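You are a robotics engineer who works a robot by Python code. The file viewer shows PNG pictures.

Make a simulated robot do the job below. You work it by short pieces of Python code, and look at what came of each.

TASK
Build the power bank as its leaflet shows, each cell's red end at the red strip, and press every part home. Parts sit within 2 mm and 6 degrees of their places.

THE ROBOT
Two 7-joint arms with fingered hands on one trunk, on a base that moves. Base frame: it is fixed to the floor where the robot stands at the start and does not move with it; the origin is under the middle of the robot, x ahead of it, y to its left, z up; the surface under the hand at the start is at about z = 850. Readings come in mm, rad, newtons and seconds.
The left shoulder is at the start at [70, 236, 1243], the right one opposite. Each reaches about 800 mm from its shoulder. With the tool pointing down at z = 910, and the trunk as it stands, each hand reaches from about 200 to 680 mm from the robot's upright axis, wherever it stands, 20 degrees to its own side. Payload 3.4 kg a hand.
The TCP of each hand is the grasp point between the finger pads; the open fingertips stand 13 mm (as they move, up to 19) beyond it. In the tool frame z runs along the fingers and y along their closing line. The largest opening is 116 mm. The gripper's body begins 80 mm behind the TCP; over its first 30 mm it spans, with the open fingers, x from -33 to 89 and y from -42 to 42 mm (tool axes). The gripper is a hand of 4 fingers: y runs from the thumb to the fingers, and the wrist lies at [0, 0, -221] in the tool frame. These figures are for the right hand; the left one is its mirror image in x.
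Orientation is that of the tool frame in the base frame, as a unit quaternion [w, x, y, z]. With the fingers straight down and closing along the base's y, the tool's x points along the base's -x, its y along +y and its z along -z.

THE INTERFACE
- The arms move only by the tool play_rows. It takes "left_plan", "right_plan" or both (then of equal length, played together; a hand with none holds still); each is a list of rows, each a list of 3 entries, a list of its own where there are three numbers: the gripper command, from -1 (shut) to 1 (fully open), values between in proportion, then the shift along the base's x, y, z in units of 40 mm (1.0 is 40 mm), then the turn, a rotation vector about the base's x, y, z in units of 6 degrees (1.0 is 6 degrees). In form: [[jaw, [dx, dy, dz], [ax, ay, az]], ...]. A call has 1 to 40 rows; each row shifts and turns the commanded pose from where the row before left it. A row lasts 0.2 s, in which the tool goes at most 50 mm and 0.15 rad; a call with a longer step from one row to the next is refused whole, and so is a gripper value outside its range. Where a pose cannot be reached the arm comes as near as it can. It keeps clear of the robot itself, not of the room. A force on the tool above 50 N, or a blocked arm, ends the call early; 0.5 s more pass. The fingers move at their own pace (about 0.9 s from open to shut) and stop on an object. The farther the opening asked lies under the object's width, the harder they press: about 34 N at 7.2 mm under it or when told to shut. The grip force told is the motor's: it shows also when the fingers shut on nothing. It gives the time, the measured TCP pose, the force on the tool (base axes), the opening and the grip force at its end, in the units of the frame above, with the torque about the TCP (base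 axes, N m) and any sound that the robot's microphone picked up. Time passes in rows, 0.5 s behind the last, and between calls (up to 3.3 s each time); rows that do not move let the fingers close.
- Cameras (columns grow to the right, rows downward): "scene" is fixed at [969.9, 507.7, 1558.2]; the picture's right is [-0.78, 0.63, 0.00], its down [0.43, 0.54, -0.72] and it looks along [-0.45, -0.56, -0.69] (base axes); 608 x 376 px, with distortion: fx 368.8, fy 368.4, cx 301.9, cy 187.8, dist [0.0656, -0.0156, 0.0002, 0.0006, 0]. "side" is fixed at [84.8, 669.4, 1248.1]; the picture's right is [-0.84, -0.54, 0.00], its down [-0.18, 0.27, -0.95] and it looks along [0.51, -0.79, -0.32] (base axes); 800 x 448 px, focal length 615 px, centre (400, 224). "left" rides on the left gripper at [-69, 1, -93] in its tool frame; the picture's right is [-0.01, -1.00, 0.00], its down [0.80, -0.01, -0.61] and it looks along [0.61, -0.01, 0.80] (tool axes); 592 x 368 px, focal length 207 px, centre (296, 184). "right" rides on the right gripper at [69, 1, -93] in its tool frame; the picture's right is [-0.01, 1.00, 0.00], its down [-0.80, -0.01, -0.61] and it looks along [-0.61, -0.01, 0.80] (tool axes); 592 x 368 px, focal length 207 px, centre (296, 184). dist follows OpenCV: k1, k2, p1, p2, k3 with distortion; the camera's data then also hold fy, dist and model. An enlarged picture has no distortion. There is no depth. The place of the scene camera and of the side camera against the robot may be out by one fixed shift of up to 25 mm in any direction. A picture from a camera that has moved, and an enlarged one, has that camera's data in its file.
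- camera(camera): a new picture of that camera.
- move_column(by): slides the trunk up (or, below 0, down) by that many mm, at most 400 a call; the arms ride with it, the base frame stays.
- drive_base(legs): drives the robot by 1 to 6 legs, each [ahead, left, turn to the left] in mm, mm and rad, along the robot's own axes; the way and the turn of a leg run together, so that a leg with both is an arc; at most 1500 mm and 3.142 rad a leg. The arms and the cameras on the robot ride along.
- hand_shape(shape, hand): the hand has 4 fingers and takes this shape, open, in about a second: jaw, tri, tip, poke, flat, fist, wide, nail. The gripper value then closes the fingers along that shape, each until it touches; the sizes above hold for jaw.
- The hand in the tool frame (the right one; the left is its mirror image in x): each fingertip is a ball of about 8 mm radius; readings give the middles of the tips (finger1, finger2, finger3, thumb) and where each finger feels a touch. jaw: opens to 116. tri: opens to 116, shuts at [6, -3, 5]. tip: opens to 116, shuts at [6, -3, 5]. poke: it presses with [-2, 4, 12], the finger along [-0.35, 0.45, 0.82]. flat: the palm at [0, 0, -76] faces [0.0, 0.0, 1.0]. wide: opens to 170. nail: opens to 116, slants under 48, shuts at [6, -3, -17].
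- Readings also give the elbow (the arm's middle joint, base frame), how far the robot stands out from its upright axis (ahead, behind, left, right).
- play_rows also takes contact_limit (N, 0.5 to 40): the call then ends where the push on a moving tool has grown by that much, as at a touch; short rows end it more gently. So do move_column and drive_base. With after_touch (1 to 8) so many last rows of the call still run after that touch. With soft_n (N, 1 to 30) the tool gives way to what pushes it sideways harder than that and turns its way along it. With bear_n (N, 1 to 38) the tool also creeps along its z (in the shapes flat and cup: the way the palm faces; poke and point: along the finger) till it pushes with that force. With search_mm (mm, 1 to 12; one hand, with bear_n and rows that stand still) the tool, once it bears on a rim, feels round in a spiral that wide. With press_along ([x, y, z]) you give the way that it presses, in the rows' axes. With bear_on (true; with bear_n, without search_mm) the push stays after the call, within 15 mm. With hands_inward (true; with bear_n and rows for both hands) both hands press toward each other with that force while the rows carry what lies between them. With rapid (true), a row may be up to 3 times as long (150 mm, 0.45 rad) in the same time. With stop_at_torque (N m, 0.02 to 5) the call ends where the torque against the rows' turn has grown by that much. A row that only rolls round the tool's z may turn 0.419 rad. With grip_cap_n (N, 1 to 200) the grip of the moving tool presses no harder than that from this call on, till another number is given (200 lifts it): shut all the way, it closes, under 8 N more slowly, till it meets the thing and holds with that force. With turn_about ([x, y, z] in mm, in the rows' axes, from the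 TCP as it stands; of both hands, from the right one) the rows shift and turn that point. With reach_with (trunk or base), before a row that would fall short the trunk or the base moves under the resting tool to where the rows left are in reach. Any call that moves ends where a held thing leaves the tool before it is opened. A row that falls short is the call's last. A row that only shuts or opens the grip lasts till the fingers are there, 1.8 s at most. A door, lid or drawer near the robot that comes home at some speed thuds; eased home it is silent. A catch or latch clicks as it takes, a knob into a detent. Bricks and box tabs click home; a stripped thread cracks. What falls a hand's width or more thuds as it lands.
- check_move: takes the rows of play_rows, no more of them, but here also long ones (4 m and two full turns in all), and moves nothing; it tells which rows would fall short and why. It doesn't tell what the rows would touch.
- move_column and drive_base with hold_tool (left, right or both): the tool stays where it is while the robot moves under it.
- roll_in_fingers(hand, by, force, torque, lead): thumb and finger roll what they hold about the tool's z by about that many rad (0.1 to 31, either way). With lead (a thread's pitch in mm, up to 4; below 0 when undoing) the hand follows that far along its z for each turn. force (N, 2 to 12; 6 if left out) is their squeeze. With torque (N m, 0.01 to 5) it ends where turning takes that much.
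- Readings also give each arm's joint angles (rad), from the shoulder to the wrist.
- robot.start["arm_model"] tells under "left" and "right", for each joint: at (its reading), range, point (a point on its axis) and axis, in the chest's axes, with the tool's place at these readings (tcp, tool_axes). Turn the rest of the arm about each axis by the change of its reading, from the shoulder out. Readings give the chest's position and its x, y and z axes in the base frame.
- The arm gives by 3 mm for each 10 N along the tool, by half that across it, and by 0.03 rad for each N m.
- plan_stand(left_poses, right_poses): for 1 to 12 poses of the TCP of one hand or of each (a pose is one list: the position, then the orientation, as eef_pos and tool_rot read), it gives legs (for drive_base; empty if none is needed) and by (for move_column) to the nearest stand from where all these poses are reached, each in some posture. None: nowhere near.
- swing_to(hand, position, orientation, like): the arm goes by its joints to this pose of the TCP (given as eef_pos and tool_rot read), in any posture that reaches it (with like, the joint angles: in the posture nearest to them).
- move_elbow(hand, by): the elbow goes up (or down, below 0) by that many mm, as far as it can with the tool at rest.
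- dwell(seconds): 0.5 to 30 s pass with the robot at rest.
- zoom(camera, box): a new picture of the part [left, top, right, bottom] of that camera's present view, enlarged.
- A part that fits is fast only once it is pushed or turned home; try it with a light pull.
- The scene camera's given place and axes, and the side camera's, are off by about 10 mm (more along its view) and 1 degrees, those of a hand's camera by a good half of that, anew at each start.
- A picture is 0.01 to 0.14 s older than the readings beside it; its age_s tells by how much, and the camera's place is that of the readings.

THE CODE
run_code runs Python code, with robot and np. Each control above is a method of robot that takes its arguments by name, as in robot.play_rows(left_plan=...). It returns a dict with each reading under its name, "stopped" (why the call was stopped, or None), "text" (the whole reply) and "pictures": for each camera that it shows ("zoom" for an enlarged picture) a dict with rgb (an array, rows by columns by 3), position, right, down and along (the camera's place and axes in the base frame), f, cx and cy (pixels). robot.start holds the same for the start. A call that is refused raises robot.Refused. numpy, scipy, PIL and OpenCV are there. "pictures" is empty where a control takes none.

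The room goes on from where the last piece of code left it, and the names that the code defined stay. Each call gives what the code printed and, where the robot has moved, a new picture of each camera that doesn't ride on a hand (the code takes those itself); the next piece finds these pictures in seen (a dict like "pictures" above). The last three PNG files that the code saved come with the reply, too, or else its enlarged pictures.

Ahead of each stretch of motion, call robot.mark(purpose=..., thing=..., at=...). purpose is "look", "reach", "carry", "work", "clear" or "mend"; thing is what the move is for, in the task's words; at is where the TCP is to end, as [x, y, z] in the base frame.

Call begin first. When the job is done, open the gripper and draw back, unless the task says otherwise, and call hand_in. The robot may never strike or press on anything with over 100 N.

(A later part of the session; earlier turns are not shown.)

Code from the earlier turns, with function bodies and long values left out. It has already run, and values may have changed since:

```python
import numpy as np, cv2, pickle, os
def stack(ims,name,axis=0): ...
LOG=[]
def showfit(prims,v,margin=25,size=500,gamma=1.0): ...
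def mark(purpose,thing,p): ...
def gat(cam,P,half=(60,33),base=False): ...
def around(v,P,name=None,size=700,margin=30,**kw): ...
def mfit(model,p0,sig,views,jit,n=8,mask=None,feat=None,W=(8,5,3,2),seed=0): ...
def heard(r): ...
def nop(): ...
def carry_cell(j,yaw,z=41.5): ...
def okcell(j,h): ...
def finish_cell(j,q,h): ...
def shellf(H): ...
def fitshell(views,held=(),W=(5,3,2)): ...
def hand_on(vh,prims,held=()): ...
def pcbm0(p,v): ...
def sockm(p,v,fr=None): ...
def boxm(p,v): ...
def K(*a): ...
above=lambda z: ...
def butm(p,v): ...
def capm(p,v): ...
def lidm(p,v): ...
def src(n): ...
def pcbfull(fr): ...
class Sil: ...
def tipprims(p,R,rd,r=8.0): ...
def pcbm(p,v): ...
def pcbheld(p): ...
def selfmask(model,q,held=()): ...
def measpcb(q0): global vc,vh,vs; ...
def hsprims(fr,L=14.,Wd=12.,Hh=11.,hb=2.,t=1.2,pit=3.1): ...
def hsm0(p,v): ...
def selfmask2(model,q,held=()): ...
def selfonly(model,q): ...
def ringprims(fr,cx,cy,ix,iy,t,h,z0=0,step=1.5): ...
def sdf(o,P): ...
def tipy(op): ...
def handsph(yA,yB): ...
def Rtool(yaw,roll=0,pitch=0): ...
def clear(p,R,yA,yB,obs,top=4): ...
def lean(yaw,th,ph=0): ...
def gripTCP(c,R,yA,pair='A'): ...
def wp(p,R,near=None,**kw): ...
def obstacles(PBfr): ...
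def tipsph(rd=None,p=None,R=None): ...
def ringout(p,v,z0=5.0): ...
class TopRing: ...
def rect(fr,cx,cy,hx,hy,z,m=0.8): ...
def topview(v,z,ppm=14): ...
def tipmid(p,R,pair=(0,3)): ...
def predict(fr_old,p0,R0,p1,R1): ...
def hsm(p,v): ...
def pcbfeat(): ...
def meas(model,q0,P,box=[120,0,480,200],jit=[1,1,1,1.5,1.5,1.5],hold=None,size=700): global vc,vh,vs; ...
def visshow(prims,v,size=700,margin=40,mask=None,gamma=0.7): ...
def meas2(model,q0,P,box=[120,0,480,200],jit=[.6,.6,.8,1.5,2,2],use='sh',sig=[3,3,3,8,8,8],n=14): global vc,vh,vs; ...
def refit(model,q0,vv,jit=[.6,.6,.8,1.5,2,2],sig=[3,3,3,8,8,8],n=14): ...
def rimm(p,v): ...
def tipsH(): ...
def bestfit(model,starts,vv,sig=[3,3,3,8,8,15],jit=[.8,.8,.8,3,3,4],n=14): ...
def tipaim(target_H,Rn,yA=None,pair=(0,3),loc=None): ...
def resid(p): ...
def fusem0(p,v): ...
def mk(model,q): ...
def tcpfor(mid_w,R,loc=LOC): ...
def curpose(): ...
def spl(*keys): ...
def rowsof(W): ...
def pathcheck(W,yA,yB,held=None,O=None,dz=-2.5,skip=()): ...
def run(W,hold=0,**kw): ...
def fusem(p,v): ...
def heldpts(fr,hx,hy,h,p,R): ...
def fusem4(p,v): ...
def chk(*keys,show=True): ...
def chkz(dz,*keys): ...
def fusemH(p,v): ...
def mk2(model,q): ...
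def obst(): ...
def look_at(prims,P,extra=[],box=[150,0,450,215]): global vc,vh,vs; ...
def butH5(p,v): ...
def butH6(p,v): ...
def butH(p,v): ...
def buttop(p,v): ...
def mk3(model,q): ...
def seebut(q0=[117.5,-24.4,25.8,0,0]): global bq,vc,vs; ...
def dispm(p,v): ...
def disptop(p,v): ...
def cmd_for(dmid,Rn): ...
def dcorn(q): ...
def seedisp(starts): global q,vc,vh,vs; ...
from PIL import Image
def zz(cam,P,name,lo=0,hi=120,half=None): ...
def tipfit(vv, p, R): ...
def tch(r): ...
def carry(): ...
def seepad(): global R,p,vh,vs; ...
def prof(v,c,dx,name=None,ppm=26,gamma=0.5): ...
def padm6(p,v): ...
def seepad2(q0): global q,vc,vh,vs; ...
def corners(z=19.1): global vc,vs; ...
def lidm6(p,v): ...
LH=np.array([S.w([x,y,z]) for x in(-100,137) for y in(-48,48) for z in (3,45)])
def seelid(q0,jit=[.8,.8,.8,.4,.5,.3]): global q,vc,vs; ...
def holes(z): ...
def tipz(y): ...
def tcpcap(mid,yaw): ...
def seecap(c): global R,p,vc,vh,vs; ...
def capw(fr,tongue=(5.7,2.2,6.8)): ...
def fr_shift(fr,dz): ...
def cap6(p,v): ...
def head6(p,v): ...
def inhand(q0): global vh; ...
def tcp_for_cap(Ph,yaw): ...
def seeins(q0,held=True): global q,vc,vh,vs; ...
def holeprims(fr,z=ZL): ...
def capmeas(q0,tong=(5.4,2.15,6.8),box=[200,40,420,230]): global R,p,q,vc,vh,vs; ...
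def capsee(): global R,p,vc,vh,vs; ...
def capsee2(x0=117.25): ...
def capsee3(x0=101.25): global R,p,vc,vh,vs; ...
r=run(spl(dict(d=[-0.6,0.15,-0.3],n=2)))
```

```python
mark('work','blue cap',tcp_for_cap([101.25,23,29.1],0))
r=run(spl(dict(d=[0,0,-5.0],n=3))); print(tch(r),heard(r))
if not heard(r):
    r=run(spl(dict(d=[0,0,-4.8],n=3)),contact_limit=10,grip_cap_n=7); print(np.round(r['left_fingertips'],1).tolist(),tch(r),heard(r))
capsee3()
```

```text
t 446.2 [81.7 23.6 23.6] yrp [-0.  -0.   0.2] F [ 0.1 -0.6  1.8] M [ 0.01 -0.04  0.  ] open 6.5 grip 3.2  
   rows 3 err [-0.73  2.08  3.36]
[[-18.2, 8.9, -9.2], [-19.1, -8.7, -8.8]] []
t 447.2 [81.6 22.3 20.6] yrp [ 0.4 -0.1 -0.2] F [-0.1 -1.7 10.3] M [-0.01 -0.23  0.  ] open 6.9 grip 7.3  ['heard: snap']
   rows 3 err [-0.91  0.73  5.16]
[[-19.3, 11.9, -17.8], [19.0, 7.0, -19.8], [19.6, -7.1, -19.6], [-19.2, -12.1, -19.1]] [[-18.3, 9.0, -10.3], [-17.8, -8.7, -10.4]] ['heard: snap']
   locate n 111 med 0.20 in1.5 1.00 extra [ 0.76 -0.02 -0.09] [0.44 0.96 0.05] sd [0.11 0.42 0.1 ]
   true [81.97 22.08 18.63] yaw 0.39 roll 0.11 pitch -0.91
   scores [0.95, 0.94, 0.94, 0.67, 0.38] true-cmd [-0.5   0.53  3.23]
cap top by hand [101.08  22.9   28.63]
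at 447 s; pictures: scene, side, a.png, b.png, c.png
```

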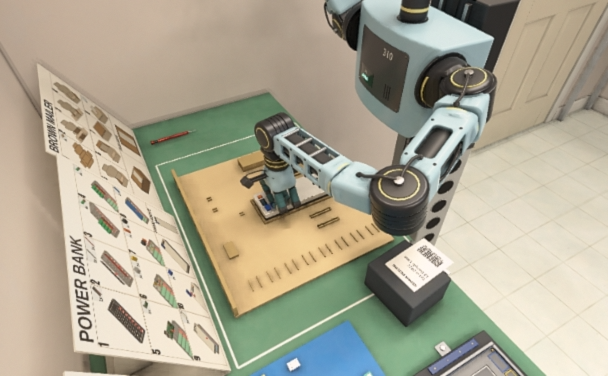

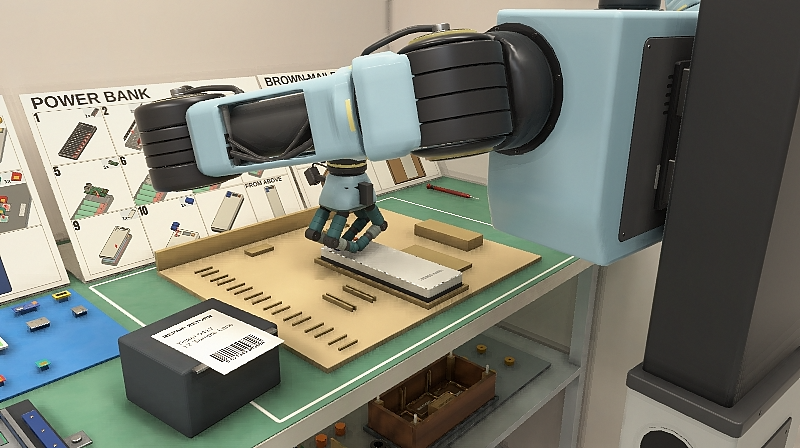

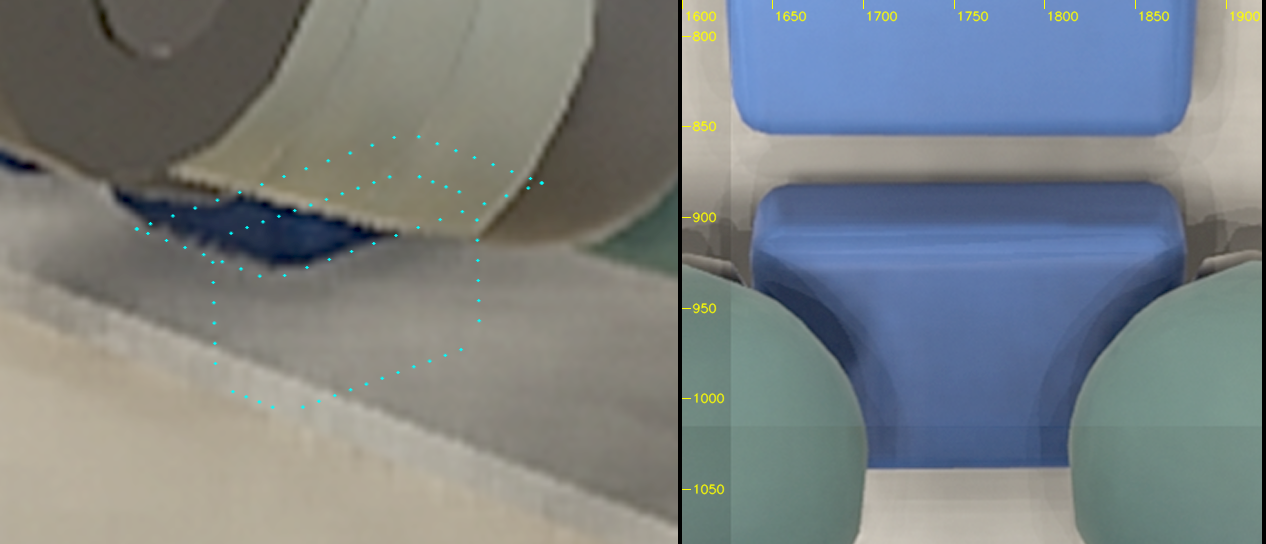

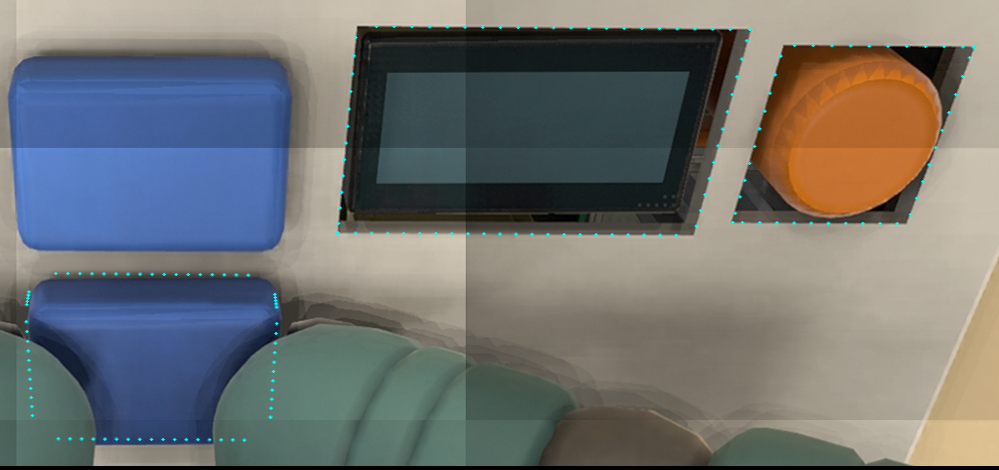

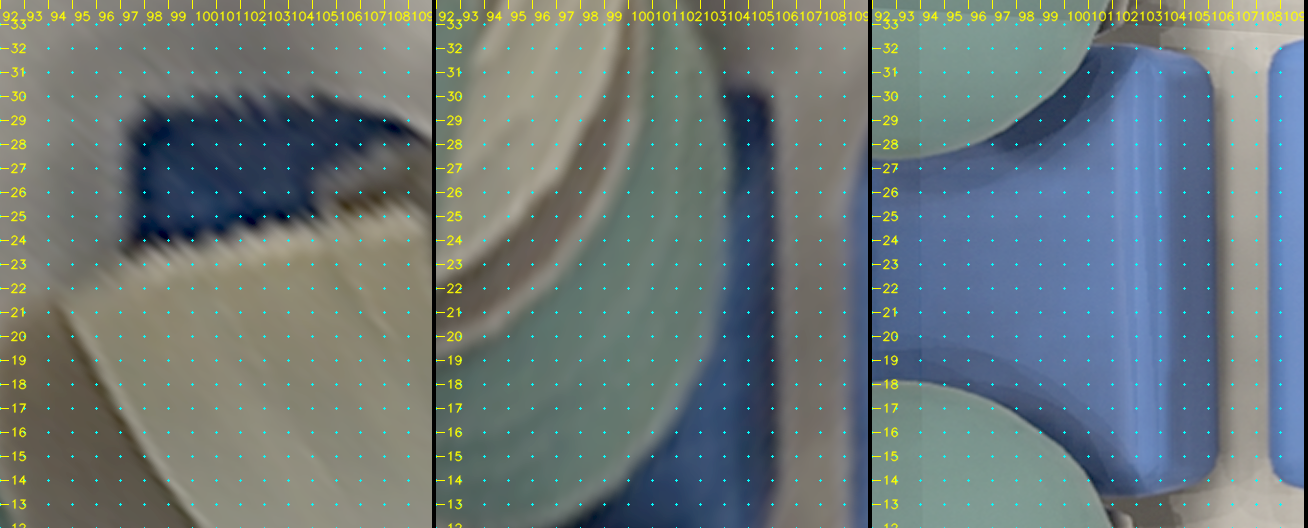

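```python
W=spl(dict(d=[0,0,3.6],n=1),dict(open=17,n=1),dict(d=[0,0,16],n=2),dict(p=[78,45,85],open=50,roll=0,pitch=0,n=3),dict(p=[60,130,150],open=116,n=5))
t=robot.check_move(left_plan=rowsof(W)[0])['text']; print(t[:200], max(np.linalg.norm(r_[1])*40 for r_ in rowsof(W)[0]))
if t.startswith('every'):
    mark('clear','power bank',[60,130,150])
    r=run(W,hold=1); print(tch(r),heard(r))
    vs=gat('side',LH); vc=gat('scene',LH)
    around(vs,LH,'a.png',size=1400,margin=20,gamma=.9); around(vc,LH,'b.png',size=1300,margin=15,gamma=.9)
```

```text
every row is in reach
left fingertips at the last pose, as now bent (base frame): [[653.0, 96.0, 1028.0], [614.0, 97.0, 1030.0], [612.0, 83.0, 1030.0], [649.0, 72.0, 1028.0]] 28.298792183138602
t 450.9 [ 58.2 131.8 148.6] yrp [ 0.4 -0.   0.2] F [ 1.1 -0.  -0.1] M [-0.03  0.   -0.01] open 115.5 grip 0.1  
   rows 13 err [-1.77  1.84 -1.44]
[] []
at 451 s; pictures: scene, side, a.png, b.png
```

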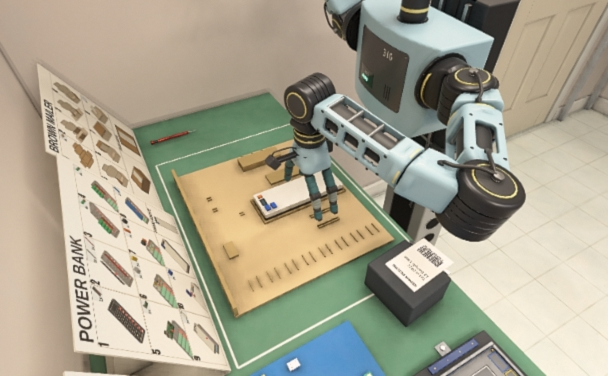

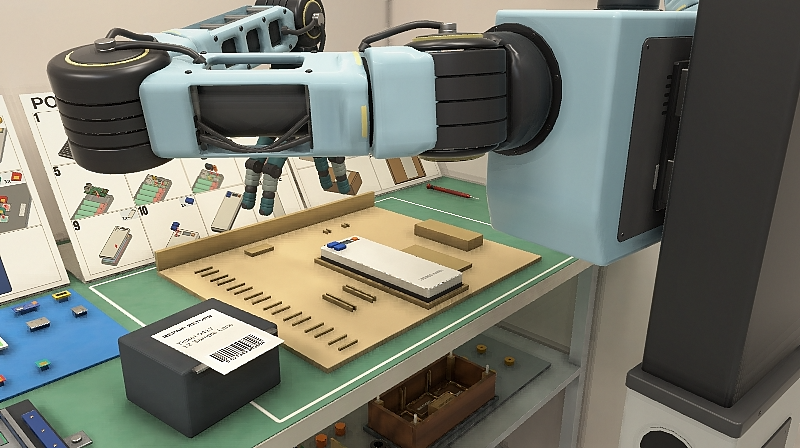

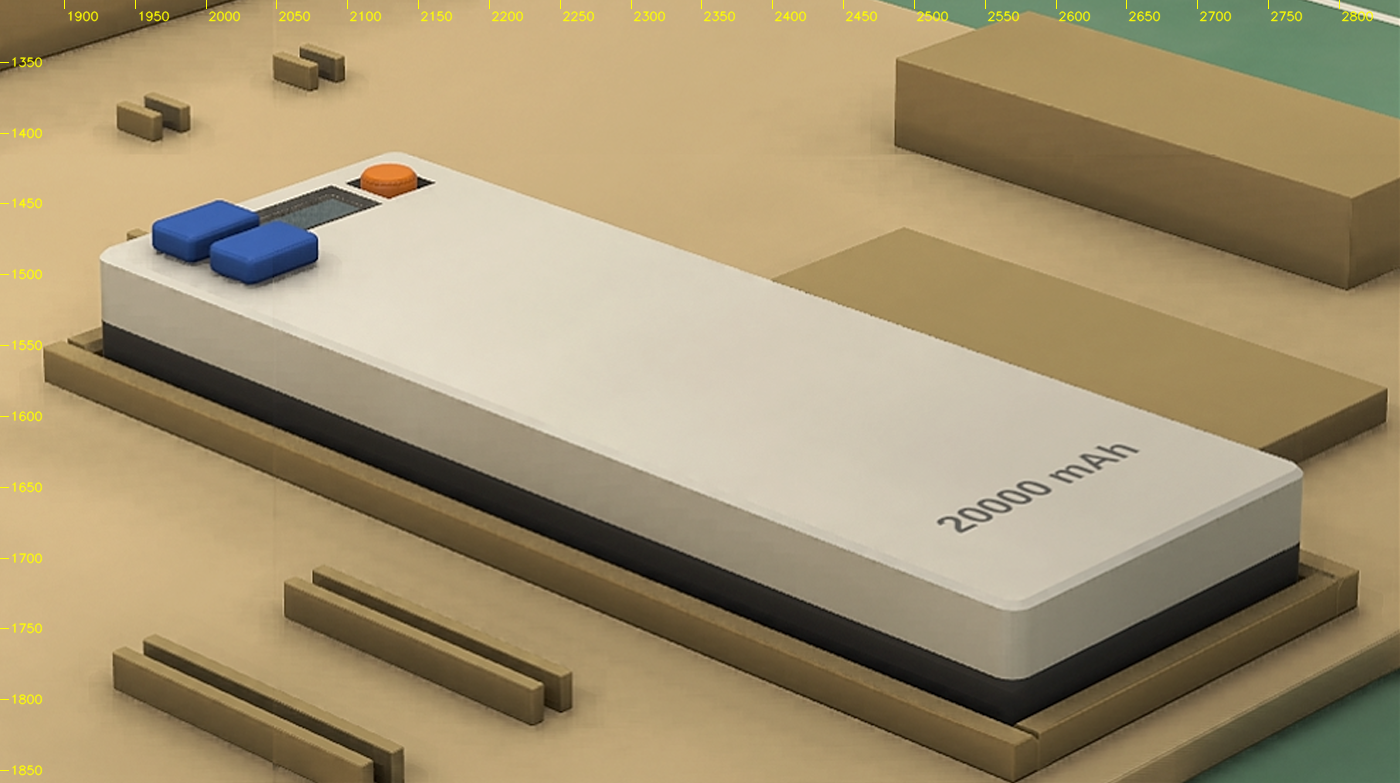

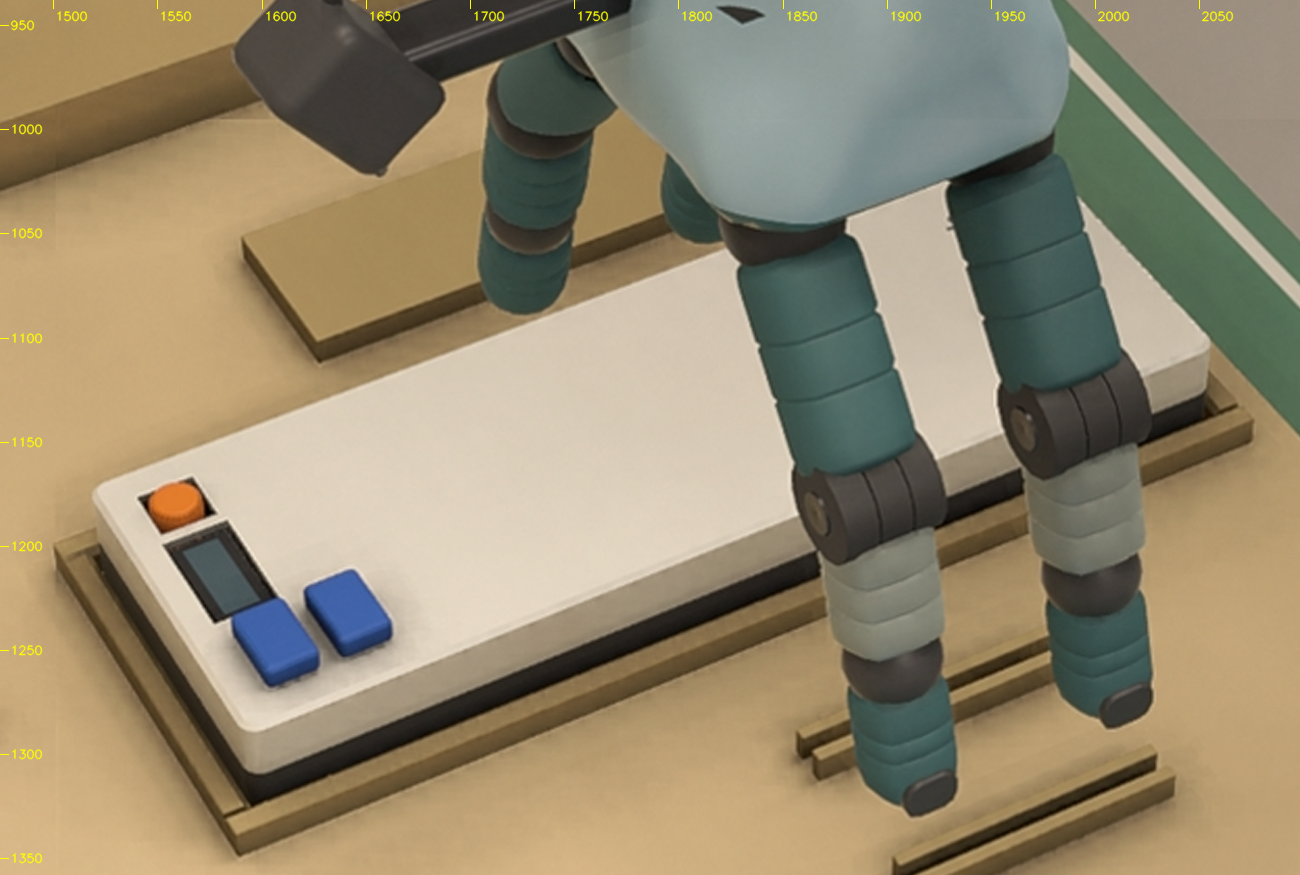

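```python
ql=mfit(lidm6,[18.25,0,16.62,0,0,0],[1,1,1,.5,.5,.5],[vs,vc],[.3,.3,.3,.1,.1,.1],n=6,W=(5,3,2))
pr=[]
for x in (101.25,117.25):
    qc=mfit(head6,[x,23,29.5,90,0,0],[2,2,2,4,4,4],[vs,vc],[.4,.4,.4,1,1,1],n=10,W=(5,3,2)); pr+=head6(qc,None)
stack([showfit(pr,vs,size=680,margin=30,gamma=.8),showfit(pr,vc,size=680,margin=20,gamma=.8)],'a.png',axis=1)
s0=robot.start['pictures']; n1=robot.camera(camera='scene')['pictures']['scene']['rgb']; n2=robot.camera(camera='side')['pictures']['side']['rgb']
Image.fromarray(np.hstack([np.array(s0['scene']['rgb']),np.array(n1)]).astype('uint8')).save('b.png')
Image.fromarray(np.vstack([np.array(s0['side']['rgb']),np.array(n2)]).astype('uint8')).save('c.png')
print([(round(l['time']),h) for l in LOG for h in l['text'].split('\n') if h.startswith('heard')])
```

```text
score 0.83 (6 of 6) fit [18.37, 0.13, 16.7, 0.14, 0.08, -0.01] [('side', 96, 0.22), ('scene', 93, 0.29)]
score 0.92 (6 of 10) fit [100.94, 23.25, 29.88, 90.69, -1.52, 0.86] [('side', 66, 0.22), ('scene', 66, 0.03)]
score 0.87 (10 of 10) fit [117.0, 23.45, 29.89, 90.4, -0.23, 0.79] [('side', 60, 0.23), ('scene', 66, 0.02)]
[(30, 'heard: snap'), (48, 'heard: snap'), (60, 'heard: pop'), (76, 'heard: snap'), (97, 'heard: snap'), (117, 'heard: snap'), (131, 'heard: pop'), (137, 'heard: snap'), (140, 'heard: snap'), (153, 'heard: snap'), (171, 'heard: snap'), (186, 'heard: snap'), (200, 'heard: snap'), (207, 'heard: thud'), (226, 'heard: snap'), (243, 'heard: snap'), (287, 'heard: snap'), (307, 'heard: snap'), (335, 'heard: snap'), (359, 'heard: snap'), (413, 'heard: snap'), (431, 'heard: snap'), (447, 'heard: snap')]
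at 451 s; pictures: a.png, b.png, c.png
```

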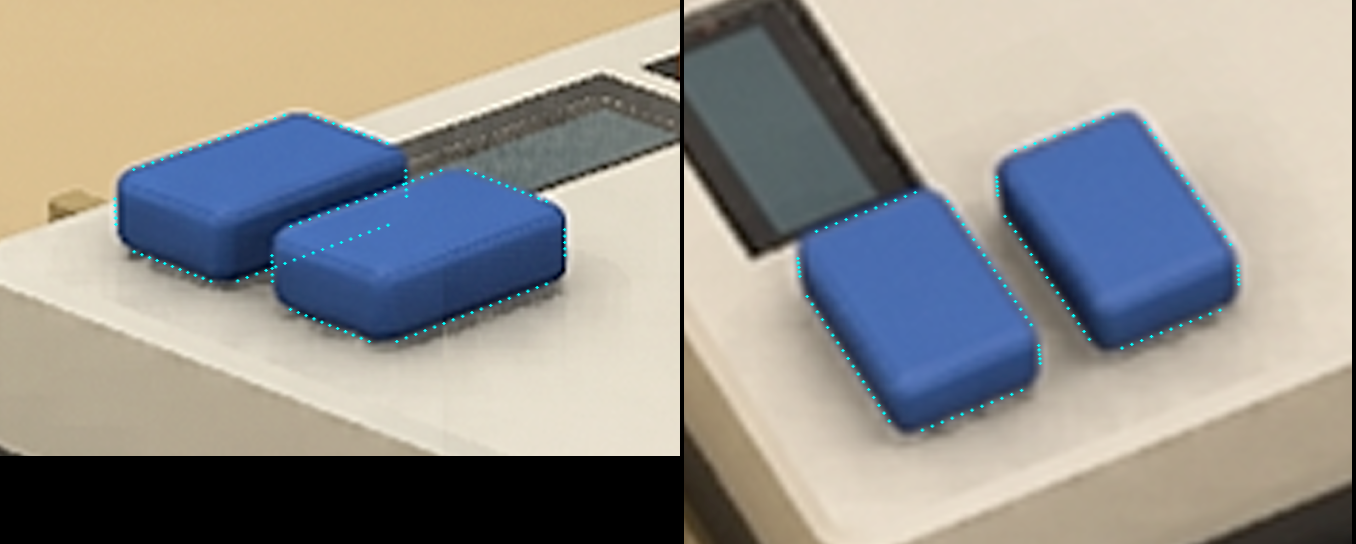

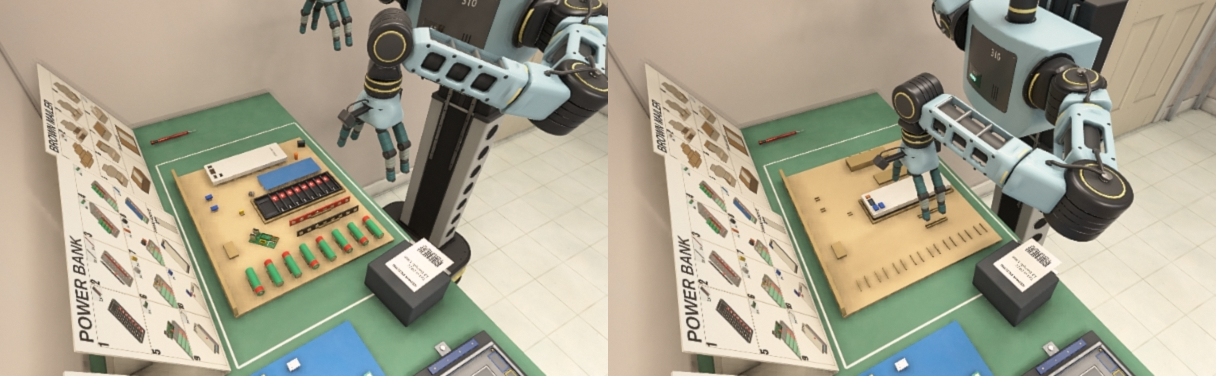

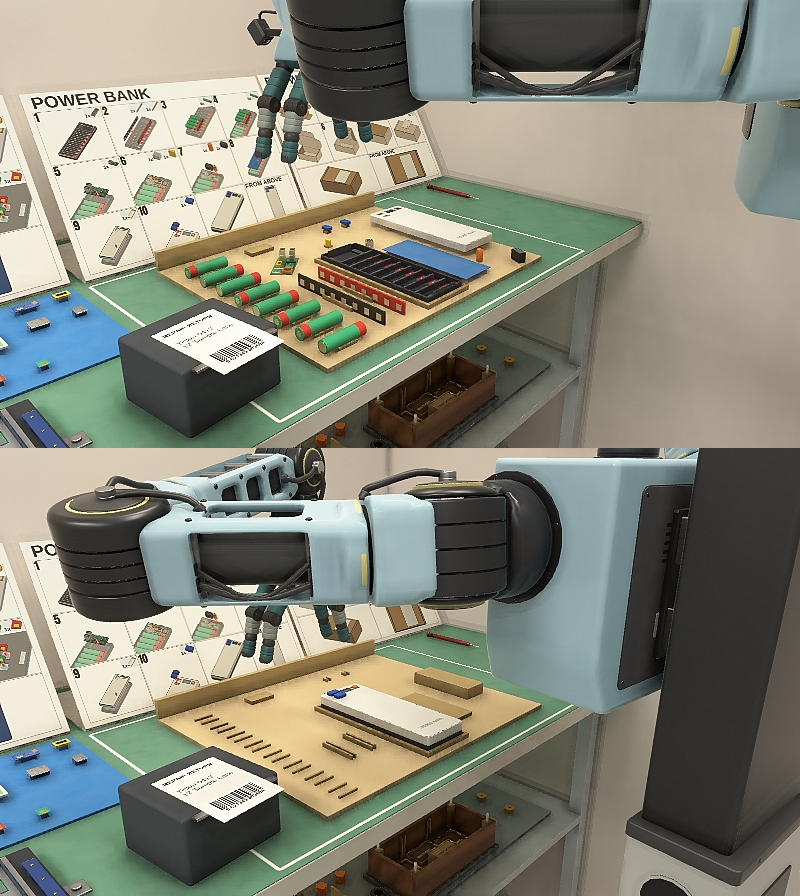

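Request:
hand_in()

```text
Handed in.
```

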